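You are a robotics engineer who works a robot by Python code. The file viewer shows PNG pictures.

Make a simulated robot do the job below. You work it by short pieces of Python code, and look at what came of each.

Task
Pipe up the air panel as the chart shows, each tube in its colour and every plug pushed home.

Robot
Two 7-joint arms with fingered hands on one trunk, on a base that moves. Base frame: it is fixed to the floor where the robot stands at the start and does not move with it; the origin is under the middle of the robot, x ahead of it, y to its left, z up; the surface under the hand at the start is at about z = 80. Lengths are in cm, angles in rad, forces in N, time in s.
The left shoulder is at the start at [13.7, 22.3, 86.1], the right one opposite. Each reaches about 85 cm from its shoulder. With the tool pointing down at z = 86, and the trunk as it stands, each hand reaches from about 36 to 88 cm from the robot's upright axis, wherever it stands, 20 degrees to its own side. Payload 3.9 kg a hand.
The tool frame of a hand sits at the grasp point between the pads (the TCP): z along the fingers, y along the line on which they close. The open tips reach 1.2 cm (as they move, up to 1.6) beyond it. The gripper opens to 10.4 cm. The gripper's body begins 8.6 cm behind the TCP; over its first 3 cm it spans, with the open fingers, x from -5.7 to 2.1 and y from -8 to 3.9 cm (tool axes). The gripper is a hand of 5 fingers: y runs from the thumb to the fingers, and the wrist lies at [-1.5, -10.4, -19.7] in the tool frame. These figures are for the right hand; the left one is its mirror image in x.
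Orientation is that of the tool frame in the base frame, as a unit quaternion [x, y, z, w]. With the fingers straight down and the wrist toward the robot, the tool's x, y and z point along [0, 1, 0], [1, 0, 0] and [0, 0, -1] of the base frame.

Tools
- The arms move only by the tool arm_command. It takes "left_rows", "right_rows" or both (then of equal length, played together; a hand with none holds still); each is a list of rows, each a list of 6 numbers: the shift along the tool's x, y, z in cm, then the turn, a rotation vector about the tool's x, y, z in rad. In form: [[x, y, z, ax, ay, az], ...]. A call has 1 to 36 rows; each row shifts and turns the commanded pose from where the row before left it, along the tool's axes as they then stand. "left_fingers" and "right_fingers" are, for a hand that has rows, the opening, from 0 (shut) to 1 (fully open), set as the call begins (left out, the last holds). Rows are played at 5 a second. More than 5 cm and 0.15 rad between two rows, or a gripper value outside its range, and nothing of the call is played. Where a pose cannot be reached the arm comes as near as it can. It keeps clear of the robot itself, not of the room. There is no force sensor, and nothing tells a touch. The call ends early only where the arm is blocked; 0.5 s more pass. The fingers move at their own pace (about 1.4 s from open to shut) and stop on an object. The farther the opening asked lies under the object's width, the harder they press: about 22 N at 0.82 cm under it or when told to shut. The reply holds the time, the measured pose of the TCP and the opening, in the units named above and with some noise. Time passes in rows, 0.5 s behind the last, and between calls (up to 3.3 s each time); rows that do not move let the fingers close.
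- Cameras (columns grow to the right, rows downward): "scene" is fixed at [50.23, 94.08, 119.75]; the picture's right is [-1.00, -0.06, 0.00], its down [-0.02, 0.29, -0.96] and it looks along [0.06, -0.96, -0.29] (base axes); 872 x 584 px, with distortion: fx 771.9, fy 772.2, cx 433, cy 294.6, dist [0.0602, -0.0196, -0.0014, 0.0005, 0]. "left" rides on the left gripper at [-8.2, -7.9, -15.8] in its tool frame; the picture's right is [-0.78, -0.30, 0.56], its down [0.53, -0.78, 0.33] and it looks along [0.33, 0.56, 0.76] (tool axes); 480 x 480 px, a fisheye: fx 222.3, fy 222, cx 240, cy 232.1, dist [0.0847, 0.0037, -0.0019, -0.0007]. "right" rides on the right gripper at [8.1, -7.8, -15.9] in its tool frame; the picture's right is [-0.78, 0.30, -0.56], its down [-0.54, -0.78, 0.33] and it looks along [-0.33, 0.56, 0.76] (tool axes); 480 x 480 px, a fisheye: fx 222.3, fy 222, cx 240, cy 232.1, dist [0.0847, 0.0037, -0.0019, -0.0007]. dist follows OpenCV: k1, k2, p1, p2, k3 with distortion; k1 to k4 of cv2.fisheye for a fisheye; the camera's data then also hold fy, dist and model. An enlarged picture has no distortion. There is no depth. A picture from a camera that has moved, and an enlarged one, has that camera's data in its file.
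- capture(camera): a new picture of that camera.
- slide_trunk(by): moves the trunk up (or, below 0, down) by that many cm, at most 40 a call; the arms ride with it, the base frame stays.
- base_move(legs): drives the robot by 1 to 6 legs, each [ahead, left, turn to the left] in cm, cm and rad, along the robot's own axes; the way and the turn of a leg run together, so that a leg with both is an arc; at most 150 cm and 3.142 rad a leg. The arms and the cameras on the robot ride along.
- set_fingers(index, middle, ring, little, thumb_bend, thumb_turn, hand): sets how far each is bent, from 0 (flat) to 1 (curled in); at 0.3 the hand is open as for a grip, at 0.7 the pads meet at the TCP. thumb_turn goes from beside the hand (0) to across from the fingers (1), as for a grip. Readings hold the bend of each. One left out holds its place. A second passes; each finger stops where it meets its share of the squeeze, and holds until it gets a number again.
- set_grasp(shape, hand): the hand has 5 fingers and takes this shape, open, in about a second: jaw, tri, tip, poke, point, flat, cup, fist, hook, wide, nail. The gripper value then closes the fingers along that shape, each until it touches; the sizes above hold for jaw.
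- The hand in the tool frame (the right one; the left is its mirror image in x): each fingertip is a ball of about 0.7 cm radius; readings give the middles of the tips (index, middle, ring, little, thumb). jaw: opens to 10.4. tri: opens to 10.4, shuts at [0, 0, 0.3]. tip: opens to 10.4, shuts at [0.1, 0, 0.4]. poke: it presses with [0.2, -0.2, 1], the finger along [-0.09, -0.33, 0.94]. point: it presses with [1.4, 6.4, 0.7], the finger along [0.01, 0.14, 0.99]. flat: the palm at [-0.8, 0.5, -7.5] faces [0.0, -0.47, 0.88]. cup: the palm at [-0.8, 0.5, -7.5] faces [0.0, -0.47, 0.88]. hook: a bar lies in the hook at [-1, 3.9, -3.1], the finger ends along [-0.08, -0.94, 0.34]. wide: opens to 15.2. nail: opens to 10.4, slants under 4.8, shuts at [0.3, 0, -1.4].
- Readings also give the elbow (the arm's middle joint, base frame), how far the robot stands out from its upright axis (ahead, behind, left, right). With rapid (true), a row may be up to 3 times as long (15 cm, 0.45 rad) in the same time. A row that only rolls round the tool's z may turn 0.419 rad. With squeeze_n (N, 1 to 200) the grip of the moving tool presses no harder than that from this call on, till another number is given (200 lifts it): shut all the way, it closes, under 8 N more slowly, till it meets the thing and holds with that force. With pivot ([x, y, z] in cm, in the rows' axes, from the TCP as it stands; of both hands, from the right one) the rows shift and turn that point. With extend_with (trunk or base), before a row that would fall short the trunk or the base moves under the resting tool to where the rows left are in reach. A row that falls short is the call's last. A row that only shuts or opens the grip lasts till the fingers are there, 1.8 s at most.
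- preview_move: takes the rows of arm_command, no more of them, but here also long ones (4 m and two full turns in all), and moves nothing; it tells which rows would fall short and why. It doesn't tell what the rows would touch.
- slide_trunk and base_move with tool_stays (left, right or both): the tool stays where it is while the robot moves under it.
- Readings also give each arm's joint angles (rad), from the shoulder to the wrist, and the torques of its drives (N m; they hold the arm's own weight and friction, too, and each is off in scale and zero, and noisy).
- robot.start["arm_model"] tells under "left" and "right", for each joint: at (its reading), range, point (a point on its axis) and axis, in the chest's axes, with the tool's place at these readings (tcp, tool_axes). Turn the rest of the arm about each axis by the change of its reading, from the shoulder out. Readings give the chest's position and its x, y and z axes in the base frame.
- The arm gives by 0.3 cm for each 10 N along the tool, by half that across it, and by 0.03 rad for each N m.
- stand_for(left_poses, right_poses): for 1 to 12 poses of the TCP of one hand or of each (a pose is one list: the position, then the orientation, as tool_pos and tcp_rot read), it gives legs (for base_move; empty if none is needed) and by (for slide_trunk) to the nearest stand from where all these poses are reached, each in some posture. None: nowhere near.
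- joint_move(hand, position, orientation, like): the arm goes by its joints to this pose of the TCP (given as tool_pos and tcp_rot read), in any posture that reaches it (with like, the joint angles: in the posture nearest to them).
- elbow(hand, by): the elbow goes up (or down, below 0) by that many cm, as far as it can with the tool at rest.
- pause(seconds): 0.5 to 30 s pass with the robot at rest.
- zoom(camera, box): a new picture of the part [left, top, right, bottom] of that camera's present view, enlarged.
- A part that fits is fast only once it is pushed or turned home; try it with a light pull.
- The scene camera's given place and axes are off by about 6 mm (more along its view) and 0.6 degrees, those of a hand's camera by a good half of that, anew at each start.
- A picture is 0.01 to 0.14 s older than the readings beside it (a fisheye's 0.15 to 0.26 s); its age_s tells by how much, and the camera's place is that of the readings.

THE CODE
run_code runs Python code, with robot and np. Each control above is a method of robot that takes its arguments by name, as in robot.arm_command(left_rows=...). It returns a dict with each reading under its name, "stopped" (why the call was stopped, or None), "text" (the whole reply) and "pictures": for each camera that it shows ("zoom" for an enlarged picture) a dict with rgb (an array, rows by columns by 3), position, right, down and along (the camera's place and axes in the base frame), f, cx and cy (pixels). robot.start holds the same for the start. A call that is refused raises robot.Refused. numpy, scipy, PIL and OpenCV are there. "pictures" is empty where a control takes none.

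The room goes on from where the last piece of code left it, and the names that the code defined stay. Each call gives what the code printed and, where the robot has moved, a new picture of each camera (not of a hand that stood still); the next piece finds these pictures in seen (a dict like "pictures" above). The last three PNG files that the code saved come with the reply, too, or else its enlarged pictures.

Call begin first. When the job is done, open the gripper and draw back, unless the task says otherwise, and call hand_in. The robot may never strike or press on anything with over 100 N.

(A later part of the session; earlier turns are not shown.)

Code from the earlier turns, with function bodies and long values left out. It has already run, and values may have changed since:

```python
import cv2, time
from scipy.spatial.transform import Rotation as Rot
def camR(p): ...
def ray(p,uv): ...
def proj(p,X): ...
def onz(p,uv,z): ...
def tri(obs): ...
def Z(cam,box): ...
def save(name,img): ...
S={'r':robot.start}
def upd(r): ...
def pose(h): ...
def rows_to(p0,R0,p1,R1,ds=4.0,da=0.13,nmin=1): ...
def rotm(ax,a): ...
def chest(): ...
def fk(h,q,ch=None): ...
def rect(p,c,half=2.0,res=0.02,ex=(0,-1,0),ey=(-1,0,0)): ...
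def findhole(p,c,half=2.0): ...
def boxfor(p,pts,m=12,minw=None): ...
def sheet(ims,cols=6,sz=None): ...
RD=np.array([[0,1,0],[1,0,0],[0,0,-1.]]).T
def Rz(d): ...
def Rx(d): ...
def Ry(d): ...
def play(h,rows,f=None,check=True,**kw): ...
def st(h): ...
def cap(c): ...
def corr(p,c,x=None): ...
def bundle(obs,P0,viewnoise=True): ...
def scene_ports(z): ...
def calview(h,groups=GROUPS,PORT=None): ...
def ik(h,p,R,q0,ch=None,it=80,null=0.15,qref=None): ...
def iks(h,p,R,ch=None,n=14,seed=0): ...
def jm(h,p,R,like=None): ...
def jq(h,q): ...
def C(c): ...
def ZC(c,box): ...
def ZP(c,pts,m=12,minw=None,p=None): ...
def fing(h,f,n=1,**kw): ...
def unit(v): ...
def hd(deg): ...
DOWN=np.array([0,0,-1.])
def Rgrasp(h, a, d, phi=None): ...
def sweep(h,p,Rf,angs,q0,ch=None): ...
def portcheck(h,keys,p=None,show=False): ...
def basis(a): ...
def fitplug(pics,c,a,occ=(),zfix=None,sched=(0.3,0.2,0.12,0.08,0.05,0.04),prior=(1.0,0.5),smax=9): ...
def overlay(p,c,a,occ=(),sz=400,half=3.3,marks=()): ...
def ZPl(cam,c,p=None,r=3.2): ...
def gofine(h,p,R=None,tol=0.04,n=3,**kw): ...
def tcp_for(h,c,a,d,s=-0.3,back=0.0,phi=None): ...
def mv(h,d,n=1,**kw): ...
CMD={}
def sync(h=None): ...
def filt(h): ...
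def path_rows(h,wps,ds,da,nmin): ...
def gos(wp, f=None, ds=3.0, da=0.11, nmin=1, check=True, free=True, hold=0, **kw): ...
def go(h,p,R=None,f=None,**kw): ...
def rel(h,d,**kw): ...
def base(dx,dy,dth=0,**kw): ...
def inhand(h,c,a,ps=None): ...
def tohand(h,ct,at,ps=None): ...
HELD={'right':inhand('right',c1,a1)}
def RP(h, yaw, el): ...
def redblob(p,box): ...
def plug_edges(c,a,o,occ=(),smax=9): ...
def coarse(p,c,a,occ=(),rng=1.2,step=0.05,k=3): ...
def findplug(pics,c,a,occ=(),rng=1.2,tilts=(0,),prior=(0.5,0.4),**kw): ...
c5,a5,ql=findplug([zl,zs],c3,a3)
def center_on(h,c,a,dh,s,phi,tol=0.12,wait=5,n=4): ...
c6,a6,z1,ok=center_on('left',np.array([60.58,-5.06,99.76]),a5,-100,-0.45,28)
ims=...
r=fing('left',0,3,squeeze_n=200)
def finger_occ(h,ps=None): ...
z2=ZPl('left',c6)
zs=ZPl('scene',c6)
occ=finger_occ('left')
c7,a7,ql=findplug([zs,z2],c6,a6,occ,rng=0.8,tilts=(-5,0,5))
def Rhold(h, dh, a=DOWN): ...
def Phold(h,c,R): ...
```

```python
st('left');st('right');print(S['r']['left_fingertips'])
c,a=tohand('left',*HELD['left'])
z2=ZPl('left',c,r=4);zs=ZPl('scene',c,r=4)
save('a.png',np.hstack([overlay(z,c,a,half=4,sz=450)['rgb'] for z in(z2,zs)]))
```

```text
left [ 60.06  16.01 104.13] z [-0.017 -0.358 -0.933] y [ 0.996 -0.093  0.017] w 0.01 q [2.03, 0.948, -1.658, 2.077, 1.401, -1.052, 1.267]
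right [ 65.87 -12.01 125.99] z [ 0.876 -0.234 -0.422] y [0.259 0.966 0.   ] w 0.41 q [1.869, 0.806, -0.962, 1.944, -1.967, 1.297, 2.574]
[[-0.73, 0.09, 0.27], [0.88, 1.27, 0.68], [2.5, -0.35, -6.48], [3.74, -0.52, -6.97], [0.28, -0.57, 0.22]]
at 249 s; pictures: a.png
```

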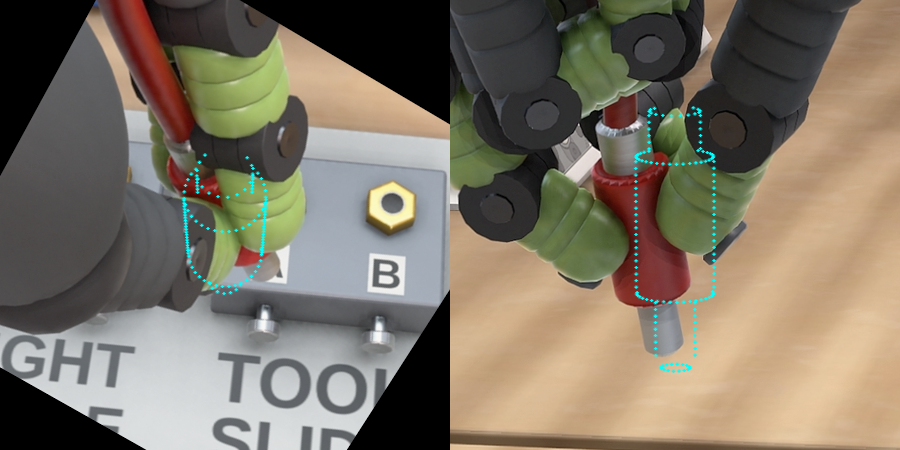

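```python
gos({'left':[([61,-4,101],None)],'right':[([62,-10,140],RP('right',20,65))]},ds=2,da=0.09)
gos({'right':[([61,-7,149],RP('right',30,85))]},ds=2,da=0.09)
fing('left',0.35,2);del HELD['left']
rel('left',[1,10,1],ds=1.5)
upd(robot.set_grasp(shape='tip',hand='left'));fing('left',0.27)
st('left');st('right')
def ikz(h,p,R,q0,ez=None,ch=None):
    # IK that keeps the elbow near height ez
    q,err,mg,P=ik(h,np.array(p,float),R,q0,ch,it=40,null=0.05)
    return q,err,mg,P
def simpath(h,wps,q0,p0,R0,ch=None,every=4):
    q=np.array(q0);i=0
    for p,R in wps:
        rows=rows_to(p0,R0,np.array(p,float),R,3,0.12)
        for r in rows:
            p0=p0+R0@np.array(r[:3]);R0=R0@Rot.from_rotvec(r[3:]).as_matrix()
            q,err,mg,P=ik(h,p0,R0,q,ch,it=16,null=0.05);i+=1
            if i%every==0 or r is rows[-1]: print(p0.round(0),q.round(2),'err',round(err,1),'mg',round(mg,2),'elb',P[3].round(0))
        print('--')
    return q
ch=(np.array([20.3,-8,111.3]),chest()[1])
simpath('right',[([90,-30,95],RP('right',-10,5)),([78,-28,118],RP('right',-25,10)),([66,-26,138],RP('right',-30,25)),([66,-30,125],RP('right',-40,-20)),([68,-25,110],Rgrasp('right',DOWN,hd(95)))],[1.299,0.585,-1.232,0.892,1.936,-0.688,-1.888],np.array([94,-30.5,81]),RP('right',0,0),ch)
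```

```text
left [ 61.95   6.04 102.02] z [-0.009 -0.357 -0.934] y [ 0.996 -0.083  0.023] w 2.53 q [1.929, 0.635, -1.614, 1.97, 1.222, -1.103, 1.504]
right [ 61.11  -6.92 149.09] z [0.662 0.382 0.645] y [-0.499  0.867 -0.   ] w 0.34 q [1.566, 0.569, -0.421, 1.686, -1.199, 0.576, 0.932]
[ 91. -30.  92.] [ 1.45  0.77 -1.36  1.31  1.61 -0.58 -1.33] err 0.0 mg 1.17 elb [ 48. -52. 106.]
[ 90. -30.  95.] [ 1.5   0.81 -1.38  1.39  1.5  -0.59 -1.16] err 0.0 mg 1.12 elb [ 48. -53. 108.]
--
[ 86. -29. 103.] [ 1.64  0.89 -1.38  1.64  1.25 -0.73 -0.76] err 0.0 mg 0.87 elb [ 46. -54. 111.]
[ 81. -28. 113.] [ 1.82  0.91 -1.3   1.83  1.15 -1.02 -0.49] err 0.0 mg 0.68 elb [ 45. -55. 115.]
[ 78. -28. 118.] [ 1.93  0.88 -1.26  1.87  1.16 -1.17 -0.41] err 0.0 mg 0.65 elb [ 45. -54. 117.]
--
[ 75. -28. 123.] [ 2.03  0.86 -1.23  1.91  1.18 -1.29 -0.37] err 0.0 mg 0.61 elb [ 45. -54. 120.]
[ 69. -26. 133.] [ 2.25  0.78 -1.17  1.9   1.22 -1.49 -0.36] err 0.0 mg 0.52 elb [ 44. -52. 125.]
[ 66. -26. 138.] [ 2.37  0.72 -1.15  1.84  1.24 -1.57 -0.39] err 0.0 mg 0.44 elb [ 43. -50. 128.]
--
[ 66. -27. 134.] [ 2.34  0.75 -1.15  1.81  1.36 -1.62 -0.28] err 0.0 mg 0.39 elb [ 43. -51. 127.]
[ 66. -29. 127.] [ 2.24  0.83 -1.17  1.73  1.59 -1.65 -0.11] err 0.0 mg 0.35 elb [ 43. -53. 124.]
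[ 66. -30. 125.] [ 2.21  0.85 -1.18  1.71  1.65 -1.65 -0.07] err 0.0 mg 0.36 elb [ 43. -54. 124.]
--
[ 66. -29. 121.] [ 2.12  0.92 -1.19  1.74  1.71 -1.54  0.21] err 0.0 mg 0.47 elb [ 43. -55. 121.]
[ 67. -27. 116.] [ 1.95  1.03 -1.2   1.82  1.77 -1.32  0.56] err 0.0 mg 0.68 elb [ 41. -57. 117.]
[ 68. -25. 111.] [ 1.75  1.16 -1.21  1.93  1.78 -1.03  0.9 ] err 0.0 mg 0.58 elb [ 39. -59. 113.]
[ 68. -25. 110.] [ 1.7   1.19 -1.22  1.96  1.78 -0.95  0.99] err 0.0 mg 0.55 elb [ 38. -60. 112.]
--
at 261 s; pictures: scene, right, left
```

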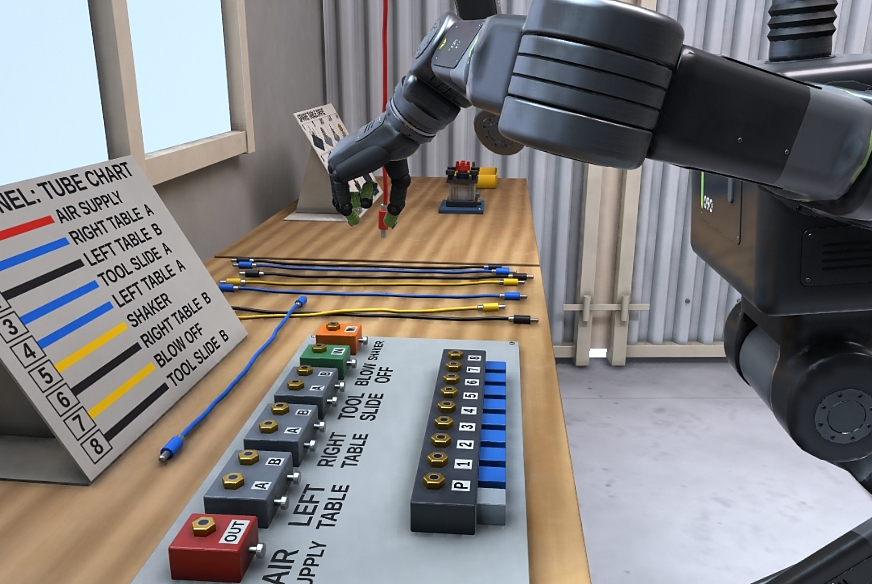

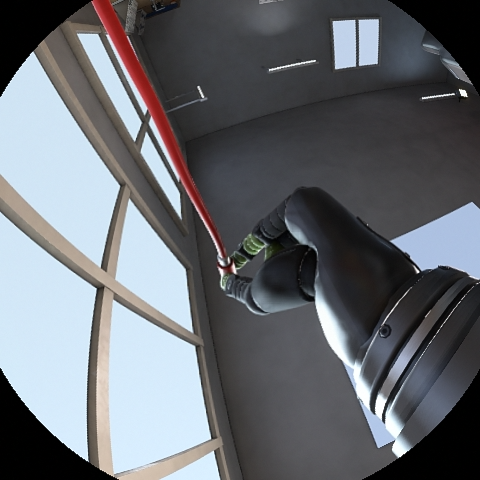

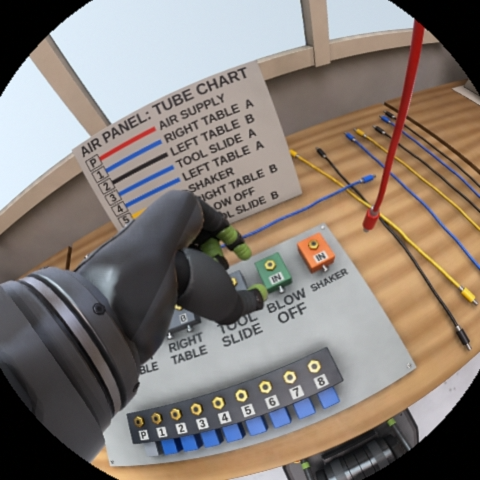

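```python
c,a=tohand('right',*HELD['right']);z=ZPl('right',c);occ=finger_occ('right');c1,a1,ql=findplug([z],c,a,occ,rng=0.5,prior=(0.1,0.3));print(inhand('right',c1,a1),ql,HELD['right'],S['r']['right_fingertips'])
save('a.png',overlay(z,c1,a1,occ)['rgb'])
qa=np.array(S['r']['right_joint angles']);qb,err,mg,P=ik('right',np.array([64,-14,142.]),RP('right',-15,40),[2.3,0.72,-1.15,1.84,1.24,-1.57,-0.39]);print(qb,err)
for s in np.linspace(0,1,7):
    q=qa+(qb-qa)*s;p,R,P,A=fk('right',q);print(q,p,'pin',R@HELD['right'][1])
```

```text
(array([ 0.477, -0.179,  0.771]), array([-0.689, -0.061,  0.722])) [(88, 0.9)] (array([ 0.107, -0.03 ,  0.739]), array([-0.701,  0.034,  0.712])) [[0.03, 0.9, 0.53], [-0.75, -0.23, -5.79], [-2.48, -0.41, -6.57], [-3.75, -0.48, -7.16], [0.12, -1.07, 0.3]]
[ 2.125  0.772 -0.962  1.777  1.152 -1.233 -0.799] 0.0010676506584082978
[ 1.566  0.569 -0.421  1.686 -1.199  0.576  0.932] [ 60.785  -6.634 149.185] pin [0.062 0.079 0.995]
[ 1.659  0.603 -0.511  1.701 -0.807  0.275  0.643] [ 56.227  -8.129 155.722] pin [-0.048 -0.16   0.986]
[ 1.752  0.637 -0.601  1.716 -0.415 -0.027  0.355] [ 55.728 -11.05  159.717] pin [-0.006 -0.371  0.928]
[ 1.846  0.67  -0.691  1.731 -0.024 -0.328  0.066] [ 58.551 -13.389 160.292] pin [ 0.123 -0.488  0.864]
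[ 1.939  0.704 -0.782  1.747  0.368 -0.63  -0.222] [ 62.436 -14.293 157.003] pin [ 0.299 -0.493  0.817]
[ 2.032  0.738 -0.872  1.762  0.76  -0.931 -0.511] [ 64.831 -14.155 150.387] pin [ 0.516 -0.385  0.765]
[ 2.125  0.772 -0.962  1.777  1.152 -1.233 -0.799] [ 64. -14. 142.] pin [ 0.753 -0.167  0.637]
at 262 s; pictures: a.png
```

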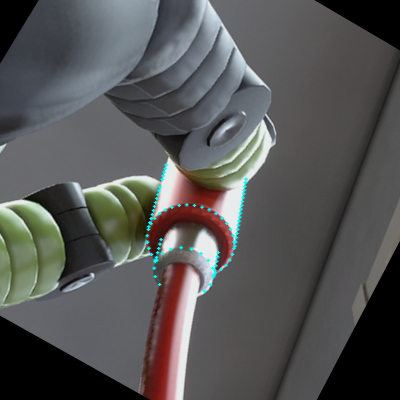

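```python
def dcomp(h,ct,at):
    dt=unit(np.cross([0,1,0],at))*(1 if h=='right' else -1);ft=np.array(S['r'][h+'_fingertips']);m=(ft[0]+ft[4])/2
    return dict(off=round(float((ct-m)@dt),2),s=round(float((m-ct)@at),2),phi=round(float(np.degrees(np.arctan2(abs(at[0]),at[2]))),1),sep=round(float(ft[0][1]-ft[4][1]),2))
def ownfit(h,upd_=True):
    c,a=tohand(h,*HELD[h]);z=ZPl(h,c);occ=finger_occ(h);c1,a1,ql=findplug([z],c,a,occ,rng=0.5,prior=(0.1,0.3))
    ct,at=inhand(h,c1,a1);print(h,S['r']['t'],ct,at,ql,dcomp(h,ct,at))
    if upd_:HELD[h]=(ct,at)
    return overlay(z,c1,a1,occ,sz=260)['rgb']
ims=[]
fing('right',0,1,squeeze_n=7);ims.append(ownfit('right'))
upd(robot.pause(seconds=3));ims.append(ownfit('right'))
save('a.png',np.hstack(ims))
```

```text
right 263.2 [ 0.577 -0.303  0.734] [-0.687 -0.028  0.726] [(95, 0.91)] {'off': 0.62, 's': 0.05, 'phi': 43.4, 'sep': 2.2}
right 266.8 [ 0.563 -0.299  0.731] [-0.694 -0.054  0.718] [(93, 0.9)] {'off': 0.55, 's': 0.14, 'phi': 44.0, 'sep': 2.15}
at 267 s; pictures: scene, a.png
```

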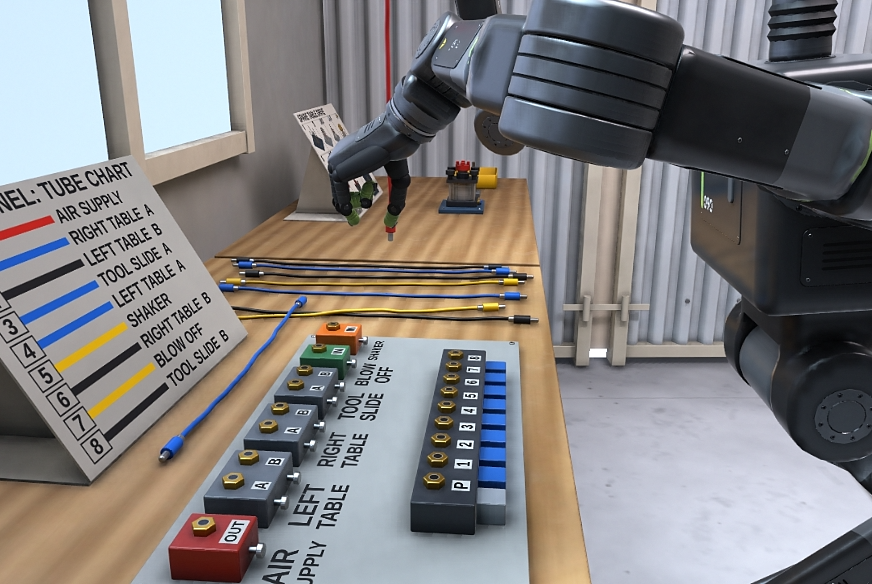

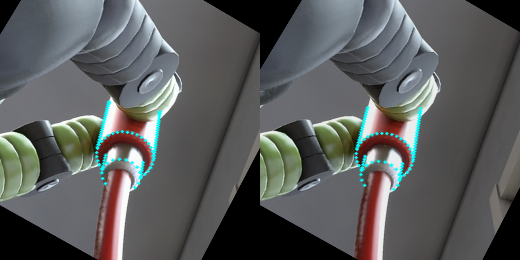

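```python
def blob(p,col,c,r=6):
    # centre of the thickest patch of this colour near c
    vp=overlay(p,np.array(c,float),None,sz=240,half=r);f=(255*(vp['rgb']/255.)**(1/0.75)).astype(float);R_,G,B=f[...,0],f[...,1],f[...,2]
    m={'red':(R_>1.7*G)&(R_>1.7*B)&(R_>50),'blue':(B>1.6*R_)&(B>1.25*G)&(B>60),'yellow':(R_>2.3*B)&(G>1.9*B)&(G>0.68*R_)&(G<R_)&(R_>90),'black':(f.max(2)<75)&(f.max(2)>3)}[col].astype(np.uint8)
    m=cv2.morphologyEx(m,cv2.MORPH_CLOSE,np.ones((3,3),np.uint8));dt=cv2.distanceTransform(m,cv2.DIST_L2,5)*2*r/240
    n,lab,stt,cen=cv2.connectedComponentsWithStats((dt>0.45).astype(np.uint8));best=None
    for i in range(1,n):
        mx=dt[lab==i].max();dd=np.linalg.norm(cen[i]-120)
        if 0.5<mx<1.0 and (best is None or dd<best[0]): best=(dd,cen[i])
    if best is None: return None
    d=ray(vp,best[1]);return p['position']+d*np.linalg.norm(c-p['position'])
X=np.array([61.3,-5,99.0]);zl=ZPl('left',X,r=5);b=blob(zl,'red',X);print(b)
c1,a1,ql=findplug([zl],b,DOWN,prior=(1.5,0.2));print(c1,a1,ql)
PHL=38
p,R=tcp_for('left',c1,a1,hd(-100),s=-0.4,back=3,phi=PHL);go('left',p,R,ds=1.5,hold=1);upd(robot.pause(seconds=4))
zl=ZPl('left',c1);zs=ZPl('scene',c1);c2,a2,ql=findplug([zl],c1,a1);print(c2,a2,ql)
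save('a.png',np.hstack([overlay(z,c2,a2)['rgb'] for z in(zl,zs)]))
```

```text
[60.772 -5.803 99.226]
[61.229 -6.543 98.565] [ 0.016  0.013 -1.   ] [(132, 0.95)]
[61.181 -6.658 98.836] [ 0.017  0.011 -1.   ] [(129, 0.95)]
at 273 s; pictures: scene, left, a.png
```

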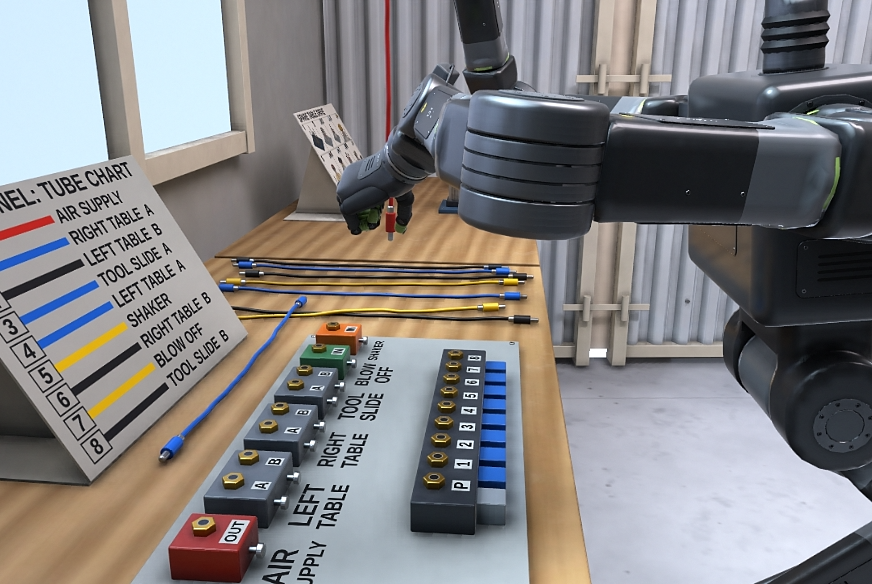

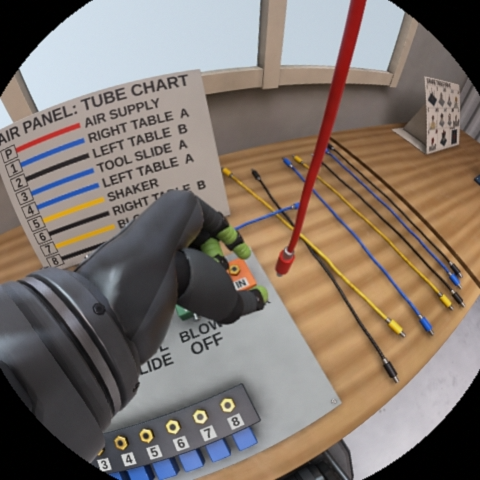

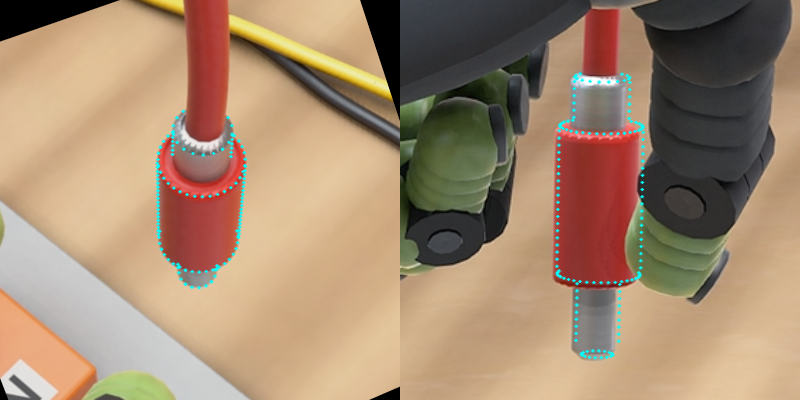

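```python
def tcp_for(h,c,a,d,s=-0.3,back=0.0,phi=None):
    R=Rgrasp(h,a,d,phi);B=np.array([0.05 if h=='right' else -0.05,-0.08,0.42]);return np.array(c)+unit(a)*s-unit(d)*back-R@B,R
def center_on(h,c,a,dh,s,phi,tol=0.08,wait=3,n=5):
    p,R=tcp_for(h,c,a,hd(dh),s=s,phi=phi);go(h,p,R,ds=0.7,hold=1);a0=a
    for i in range(n):
        upd(robot.pause(seconds=wait));occ=finger_occ(h)
        z=ZPl(h,c);c1,a1,ql=findplug([z],c,a,occ,rng=0.8,prior=(0.15,0.1));p1=pose(h)[0]
        upd(robot.pause(seconds=0.5));z=ZPl(h,c);c,a,ql=findplug([z],c1,a1,occ,rng=0.5,prior=(0.15,0.1))
        p,R=tcp_for(h,c,a0,hd(dh),s=s,phi=phi);e=p-pose(h)[0];ed,ey=e@hd(dh),e@hd(dh+90);sw=np.linalg.norm((c-c1)[:2])
        print('off d,y,z',round(ed,2),round(ey,2),round(e[2],2),'moving',round(sw,2),ql)
        if abs(ed)<tol and abs(ey)<0.25 and abs(e[2])<0.3 and sw<0.1: return c,a,z,True
        if sw<0.15: go(h,CMD[h]['p']+0.8*e,ds=0.7,hold=1)
    return c,a,z,False
def airclose(h,c,a,z1,F=7):
    r=fing(h,0,2,squeeze_n=F)
    z2=ZPl(h,c);zs=ZPl('scene',c);occ=finger_occ(h);c7,a7,ql=findplug([z2],c,a,occ,rng=0.8,prior=(0.08,0.15));HELD[h]=inhand(h,c7,a7);print(c7,a7,ql,HELD[h],dcomp(h,*HELD[h]))
    save('a.png',np.hstack([overlay(z1,c,a,sz=300)['rgb']]+[overlay(z,c7,a7,occ,sz=300)['rgb'] for z in(z2,zs)]))
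c6,a6,z1,ok=center_on('left',c2,a2,-100,-0.4,PHL)
if ok: airclose('left',c6,a6,z1)
```

```text
off d,y,z 0.12 -0.05 0.02 moving 0.19 [(123, 0.96)]
off d,y,z 0.24 0.0 -0.0 moving 0.0 [(124, 0.95)]
off d,y,z 0.07 -0.04 0.03 moving 0.0 [(123, 0.95)]
[61.182 -6.926 98.801] [ 0.025  0.001 -1.   ] [(87, 0.93)] (array([ 0.141, -0.129,  0.755]), array([0.607, 0.012, 0.794])) {'off': 0.12, 's': -0.41, 'phi': 37.4, 'sep': 2.32}
at 288 s; pictures: scene, left, a.png
```

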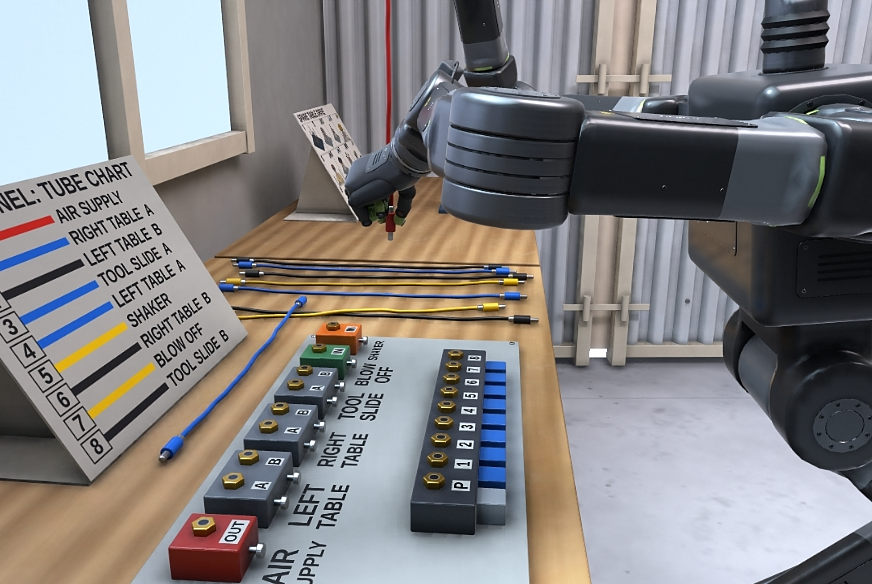

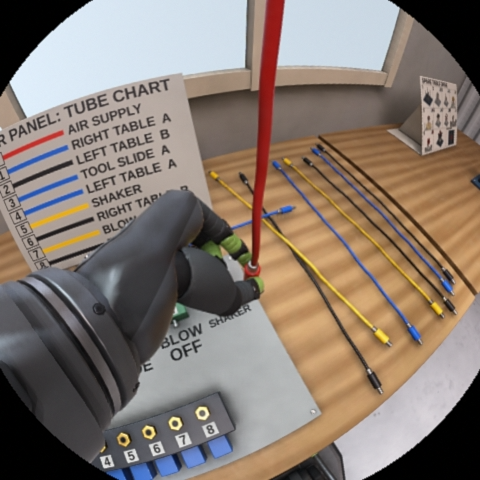

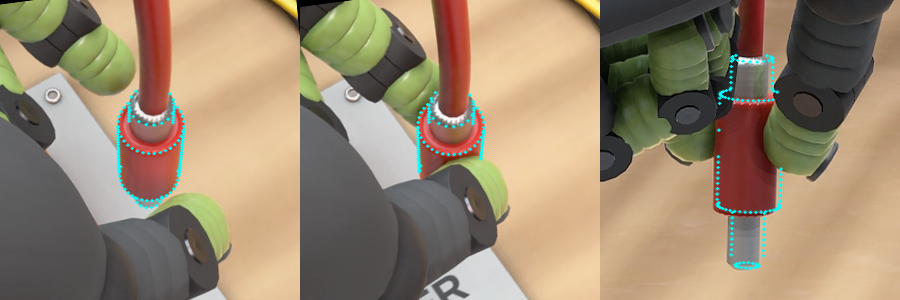

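```python
gos({'right':[([62,-11,140],RP('right',20,65))]},ds=2,da=0.09)
gos({'left':[([62,14,108],RP('left',70,-65)),([63,18,122],RP('left',40,-20))],'right':[([65,-18,130],RP('right',0,35)),([66,-20,118],RP('right',-10,10))]},ds=2,da=0.09)
st('left');st('right')
gos({'left':[([65,14,140],RP('left',30,22))],'right':[([67,-8,106],RP('right',-10,-10))]},ds=2,da=0.09,hold=2)
st('left');st('right')
save('a.png',np.hstack([ownfit('left'),ownfit('right')]))
```

```text
left [ 63.11  17.98 121.88] z [ 0.328  0.27  -0.905] y [ 0.639 -0.769  0.002] w 0.36 q [2.269, 0.67, -1.417, 1.649, 1.616, -1.443, 0.035]
right [ 66.   -19.97 117.85] z [ 0.807 -0.141 -0.574] y [0.173 0.985 0.   ] w 0.03 q [1.695, 1.072, -0.916, 1.923, -1.653, 1.155, 2.302]
left [ 64.88  14.04 140.  ] z [ 0.797  0.464 -0.386] y [ 0.503 -0.864  0.001] w 0.47 q [2.522, 0.456, -1.436, 1.494, 1.295, -1.367, -0.36]
right [ 67.05  -8.07 106.09] z [ 0.567 -0.1   -0.818] y [0.175 0.985 0.001] w 0.03 q [1.616, 0.782, -1.091, 1.869, -1.763, 1.19, 2.627]
left 299.1 [-0.23  -0.091  0.933] [0.545 0.137 0.827] [(53, 0.81)] {'off': 0.44, 's': -0.39, 'phi': 33.4, 'sep': 1.99}
right 299.1 [-0.183 -0.29   0.826] [-0.752 -0.229  0.618] [(28, 0.75)] {'off': 0.21, 's': -0.57, 'phi': 50.6, 'sep': 0.93}
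at 300 s; pictures: scene, right, left, a.png
```

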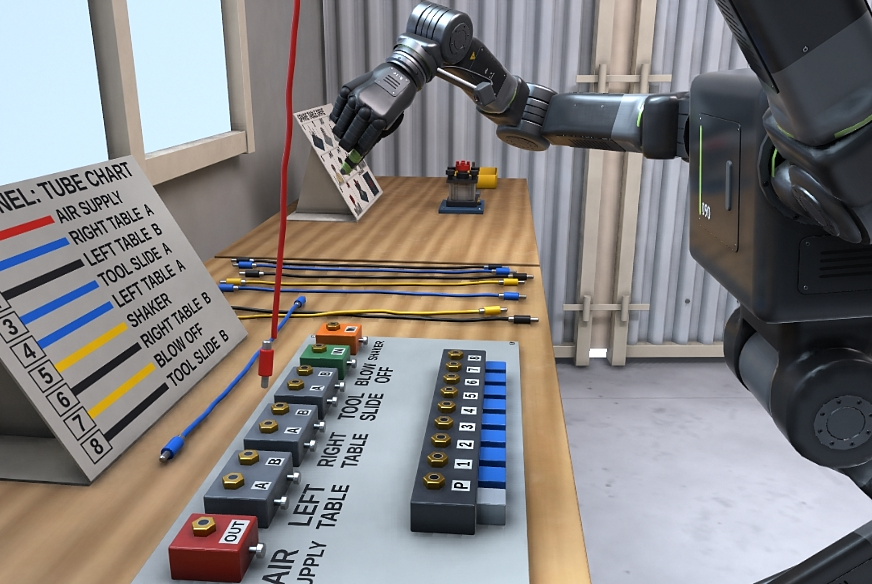

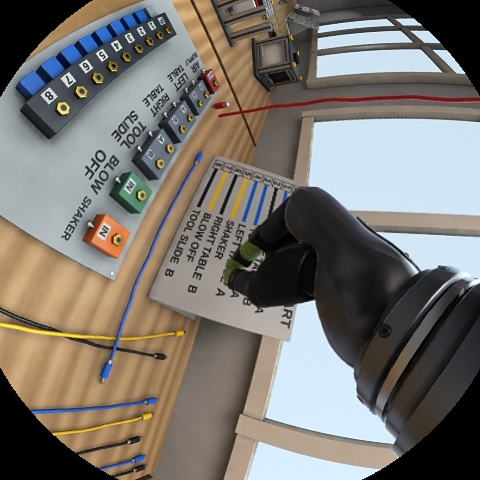

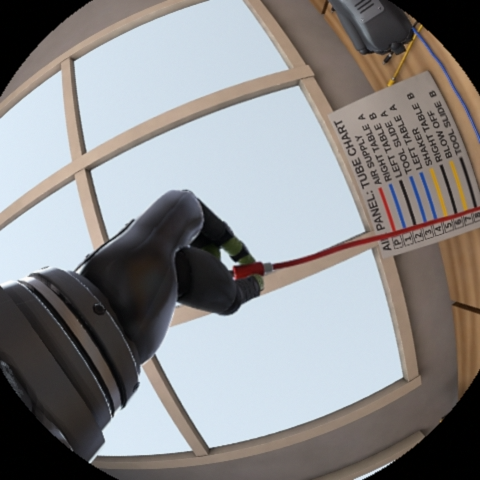

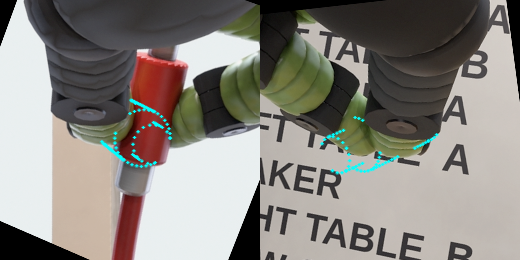

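```python
del HELD['right']
p,R=pose('left');c=p+R@np.array([-0.05,-0.08,0.42])+[0,0,0.4];z=ZPl('left',c);occ=finger_occ('left')
c1,a1,ql=findplug([z],c,[0,0,1.],occ,rng=1.0,tilts=(-15,0,15),prior=(0.15,0.3));ct,at=inhand('left',c1,a1);print(c1,a1,ql,ct,at,dcomp('left',ct,at),S['r']['left_fingertips'])
HELD['left']=(ct,at)
save('a.png',overlay(z,c1,a1,occ,sz=500)['rgb'])
save('b.png',Z('scene',[200,240,560,340])['rgb'])
```

```text
[ 64.952  13.984 139.905] [-0.095 -0.231  0.968] [(83, 0.8)] [-0.074  0.085  0.068] [ 0.816  0.152 -0.557] {'off': -0.25, 's': -0.21, 'phi': 124.3, 'sep': 1.99} [[-0.12, 0.86, 0.5], [0.76, -0.32, -5.75], [2.54, -0.4, -6.53], [3.7, -0.49, -7.01], [-0.04, -1.13, 0.24]]
at 304 s; pictures: a.png, b.png
```

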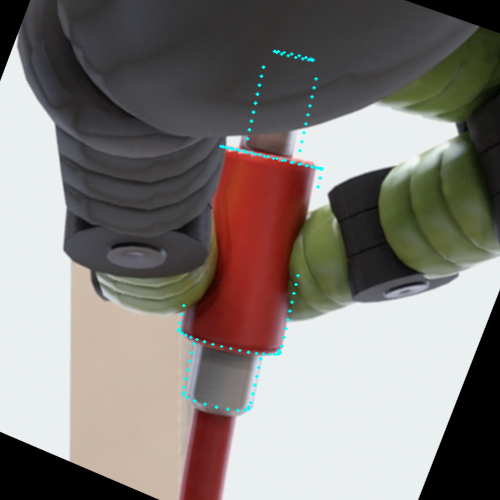

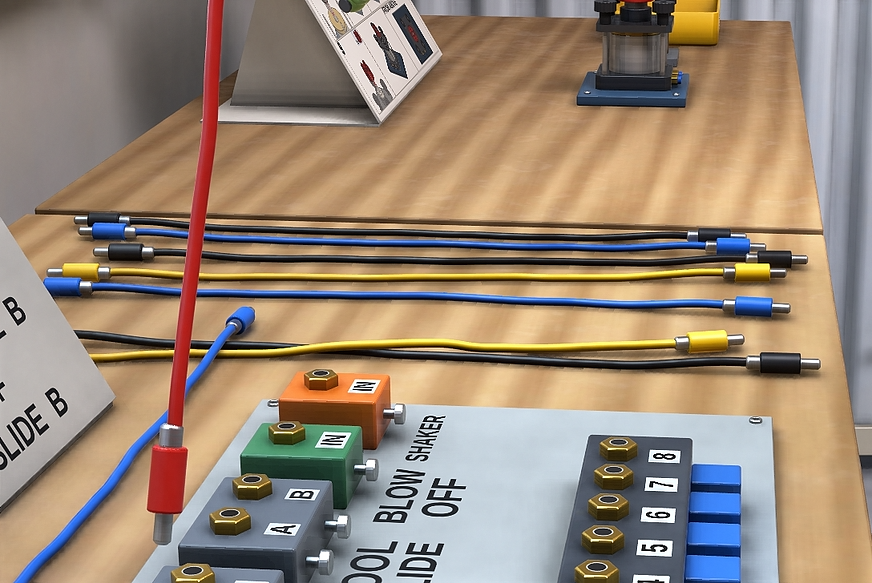

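```python
r=fing('left',0,1,squeeze_n=200);print(r['left_fingertips'])
go('right',[62,-35,118],f=0.27)
qa=np.array(S['r']['right_joint angles']);qb,err,mg,P=ik('right',np.array([64,-25,108.]),Rgrasp('right',DOWN,hd(95),40),[1.7,1.19,-1.22,1.96,1.78,-0.95,0.99]);print(qb,err)
path=[qa+(qb-qa)*s for s in np.linspace(0,1,7)]
for q in path:
    p,R,P,A=fk('right',q);print(q,p)
```

```text
[[-0.13, 0.77, 0.38], [0.76, -0.32, -5.75], [2.5, -0.49, -6.53], [3.7, -0.49, -7.01], [-0.04, -1.13, 0.24]]
[ 1.49   1.227 -0.967  1.65   1.881 -1.159  0.558] 0.0011433620290585123
[ 1.742  1.185 -0.812  1.499 -1.285  1.585  1.99 ] [ 61.702 -35.139 118.085]
[ 1.7    1.192 -0.838  1.524 -0.757  1.128  1.751] [ 62.55  -24.937 126.547]
[ 1.658  1.199 -0.864  1.549 -0.23   0.67   1.513] [ 63.354 -23.798 136.587]
[ 1.616  1.206 -0.89   1.574  0.298  0.213  1.274] [ 68.217 -29.567 139.938]
[ 1.574  1.213 -0.915  1.6    0.826 -0.244  1.035] [ 74.242 -34.105 132.332]
[ 1.532  1.22  -0.941  1.625  1.353 -0.701  0.797] [ 74.084 -31.746 118.385]
[ 1.49   1.227 -0.967  1.65   1.881 -1.159  0.558] [ 64. -25. 108.]
at 311 s; pictures: scene, right
```

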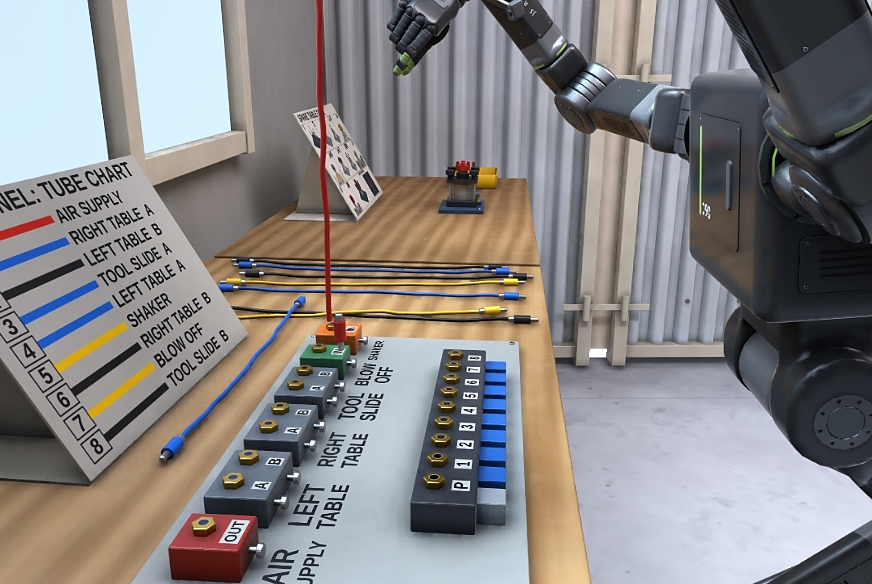

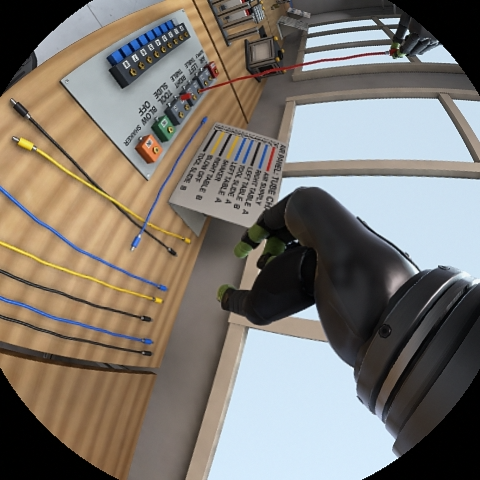

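```python
c,a=tohand('left',*HELD['left']);zr=ZPl('right',c);z=ZPl('left',c);occ=finger_occ('left')
c1,a1,ql=findplug([z,zr],c,a,occ,rng=1.0,tilts=(-15,0,15),prior=(0.3,0.3));ct,at=inhand('left',c1,a1);print(c1,a1,ql,ct,at,dcomp('left',ct,at),S['r']['left_fingertips'])
save('a.png',np.hstack([overlay(q,c1,a1,occ,sz=450)['rgb'] for q in(z,zr)]))
```

```text
views disagree [0.281, 0.281]
[ 64.028  14.099 140.085] [-0.107 -0.099  0.989] [(54, 0.7), (109, 0.96)] [-0.188 -0.505 -0.671] [ 0.857  0.032 -0.514] {'off': -0.89, 's': -0.4, 'phi': 120.9, 'sep': 1.9} [[-0.13, 0.77, 0.38], [0.76, -0.32, -5.75], [2.47, -0.37, -6.59], [3.74, -0.45, -7.03], [-0.04, -1.13, 0.24]]
at 314 s; pictures: a.png
```

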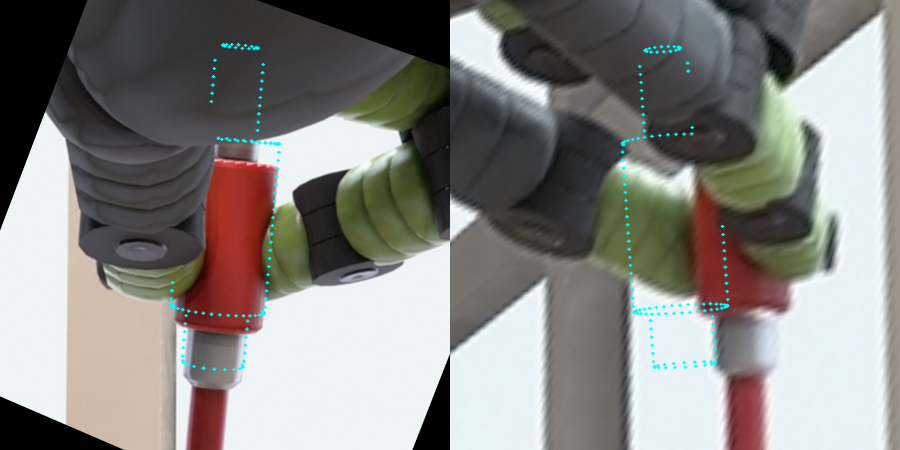

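```python
for q in path[2::2]:
    try: jq('right',q)
    except robot.Refused as e: print(e)
sync('right');st('right')
X=np.array([65.2,14.2,90.0])
p,R=tcp_for('right',X+[0,0,6],DOWN,hd(95),back=9,phi=40)
gos({'left':[(CMD['left']['p']+[0,0,6],None)],'right':[(p,R)]},ds=2.5,hold=1);st('right');st('left')
upd(robot.pause(seconds=8))
```

```text
right [ 63.78 -25.02 108.17] z [-0.054  0.64  -0.766] y [ 0.997  0.082 -0.002] w 2.77 q [1.52, 1.243, -0.997, 1.67, 1.887, -1.15, 0.574]
right [65.88  4.99 96.66] z [-0.06   0.638 -0.768] y [ 0.996  0.093 -0.001] w 2.77 q [1.426, 0.634, -1.248, 1.845, 1.07, -0.944, 1.393]
left [ 64.8   13.94 146.07] z [ 0.797  0.464 -0.386] y [ 0.503 -0.864  0.001] w 0.32 q [2.592, 0.353, -1.412, 1.227, 1.363, -1.388, -0.525]
at 336 s; pictures: scene, right, left
```

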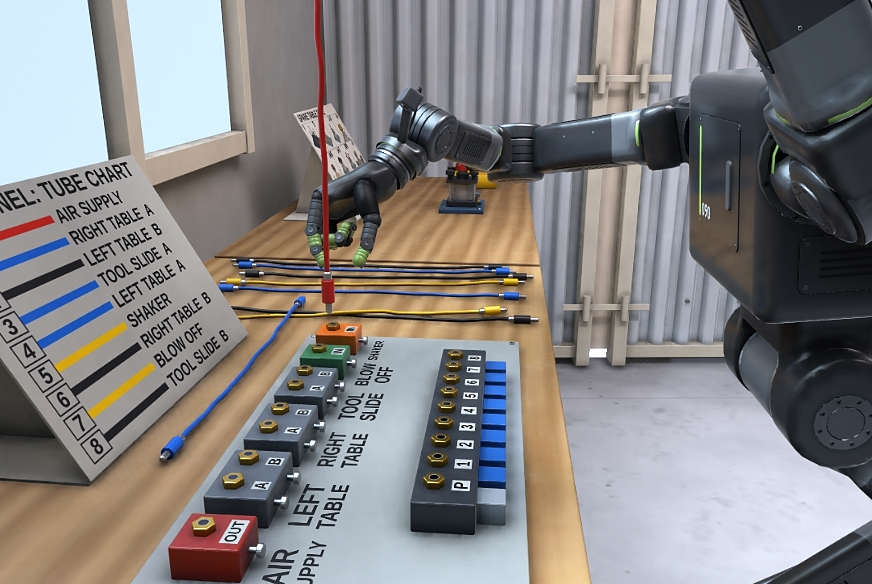

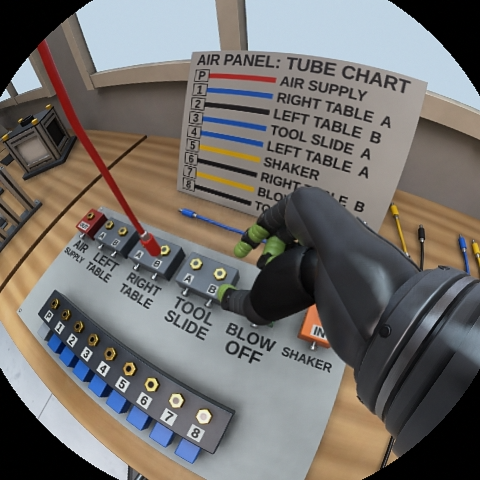

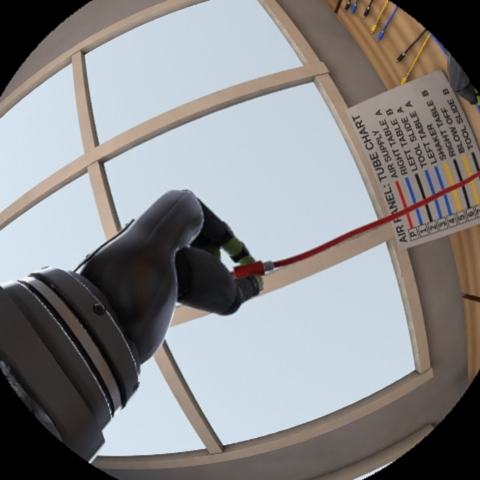

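```python
def locate_hanging(h,X,col,n=6,wait=3,scene=True):
    last=None
    for i in range(n):
        z=ZPl(h,X,r=5);b=blob(z,col,X)
        if b is None: print('no blob');upd(robot.pause(seconds=wait));continue
        pics=[z]
        if scene:
            zs=ZPl('scene',X,r=5);bs=blob(zs,col,X)
            if bs is not None:
                b2,e=tri([(z,proj(z,b)),(zs,proj(zs,bs))])
                if max(e)<0.5: b=b2
        c,a,ql=findplug(pics,b,DOWN,rng=0.8,prior=(0.6,0.2));print(S['r']['t'],c,a,ql)
        if last is not None and np.linalg.norm(c-last)<0.25: return c,a,z
        upd(robot.pause(seconds=0.5 if last is None or i%2==0 else wait));last=c
    return c,a,z
c,a,z=locate_hanging('right',np.array([65.6,14.2,96.0]),'red')
c6,a6,z1,ok=center_on('right',c,a,95,-0.4,40,wait=1.5)
if ok: airclose('right',c6,a6,z1,F=7)
```

```text
336.4 [65.716 15.013 95.58 ] [-0.001 -0.025 -1.   ] [(135, 0.94)]
336.9 [65.722 15.024 95.567] [-0.001 -0.026 -1.   ] [(135, 0.95)]
off d,y,z 0.74 -0.02 -0.46 moving 0.84 [(58, 0.86)]
off d,y,z 3.1 -1.75 -5.53 moving 1.85 [(78, 0.71)]
off d,y,z 3.55 -2.36 -7.46 moving 0.11 [(78, 0.78)]
off d,y,z 1.21 -1.09 -3.12 moving 0.02 [(70, 0.76)]
off d,y,z 0.57 -0.44 -0.47 moving 0.01 [(75, 0.76)]
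at 360 s; pictures: scene, right, left, 532_zoom.png, 537_zoom.png, 540_zoom.png
```

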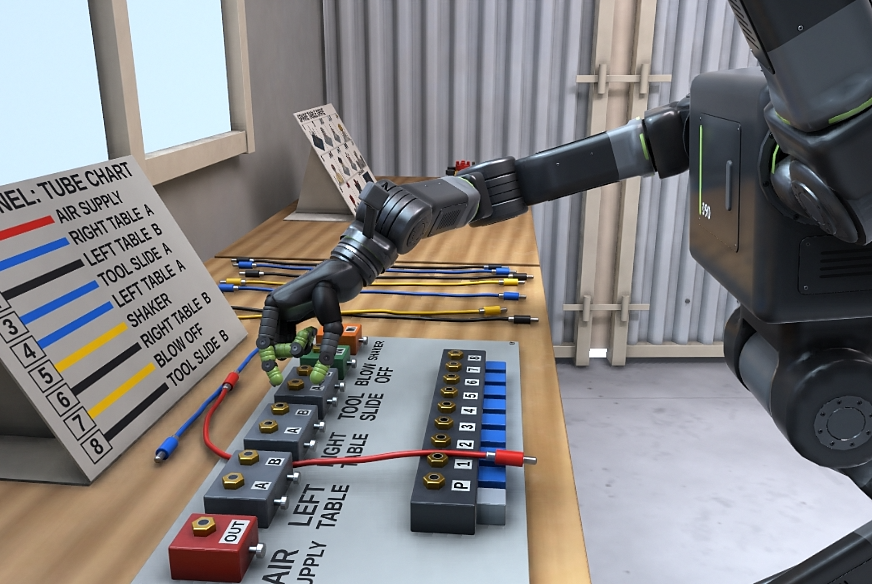

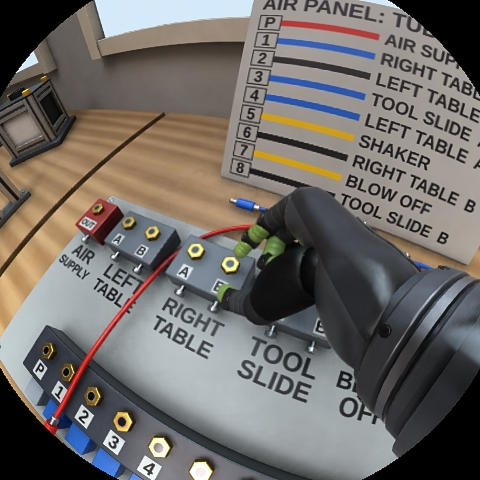

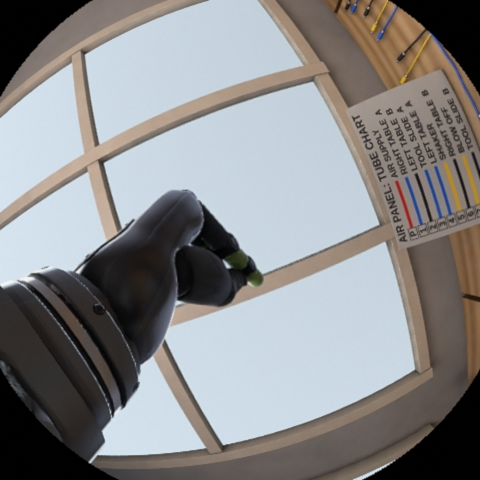

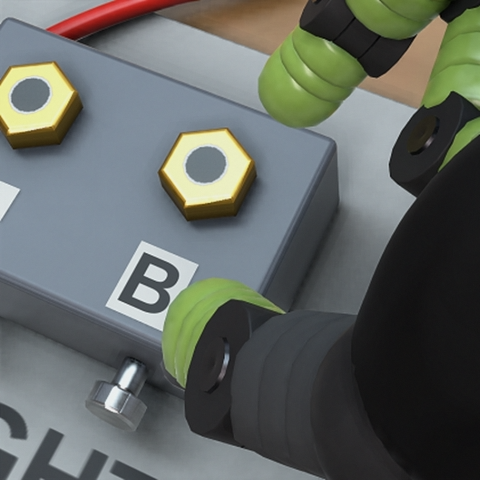

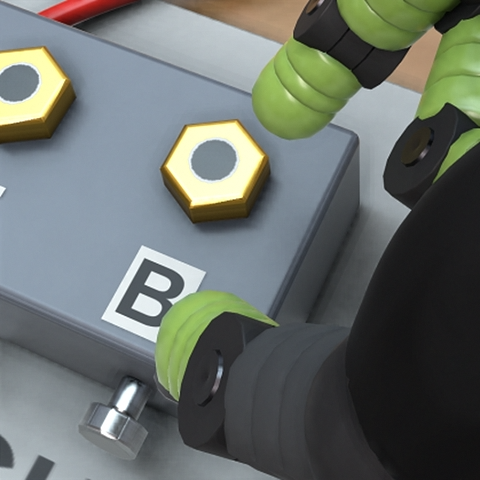

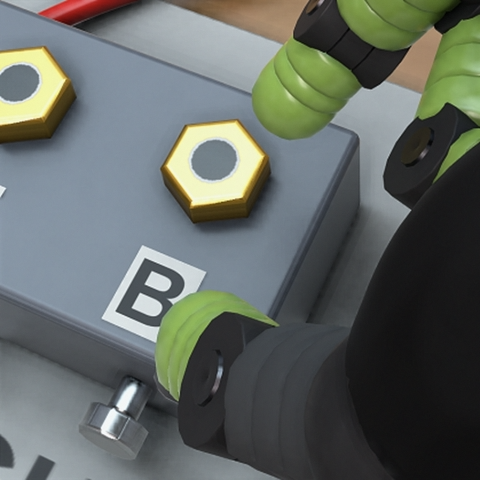

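```python
HELD.clear();st('right')
rel('right',[0,-2,12],ds=2)
gos({'left':[([60,30,125],RP('left',40,-20)),([58,36,108],Rgrasp('left',DOWN,hd(-80),30))],'right':[([66,-14,104],RD@Rx(-10))]},f={'left':0.25})
st('left');st('right')
save('a.png',Z('scene',[130,330,560,580])['rgb'])
```

```text
right [68.64 19.27 87.51] z [-0.058  0.621 -0.781] y [ 0.996  0.089 -0.003] w 2.77 q [1.335, 0.202, -1.384, 1.464, 0.778, -0.853, 1.522]
left [ 58.01  36.07 107.94] z [ 0.085 -0.491 -0.867] y [ 0.985  0.173 -0.001] w 2.74 q [2.025, 1.463, -1.478, 1.998, 1.667, -1.161, 0.935]
right [ 65.86 -14.06 103.76] z [ 0.176 -0.001 -0.984] y [0.984 0.002 0.176] w 2.77 q [1.791, 0.864, -1.353, 2.0, 1.03, -1.459, 1.114]
at 369 s; pictures: scene, right, left, a.png
```

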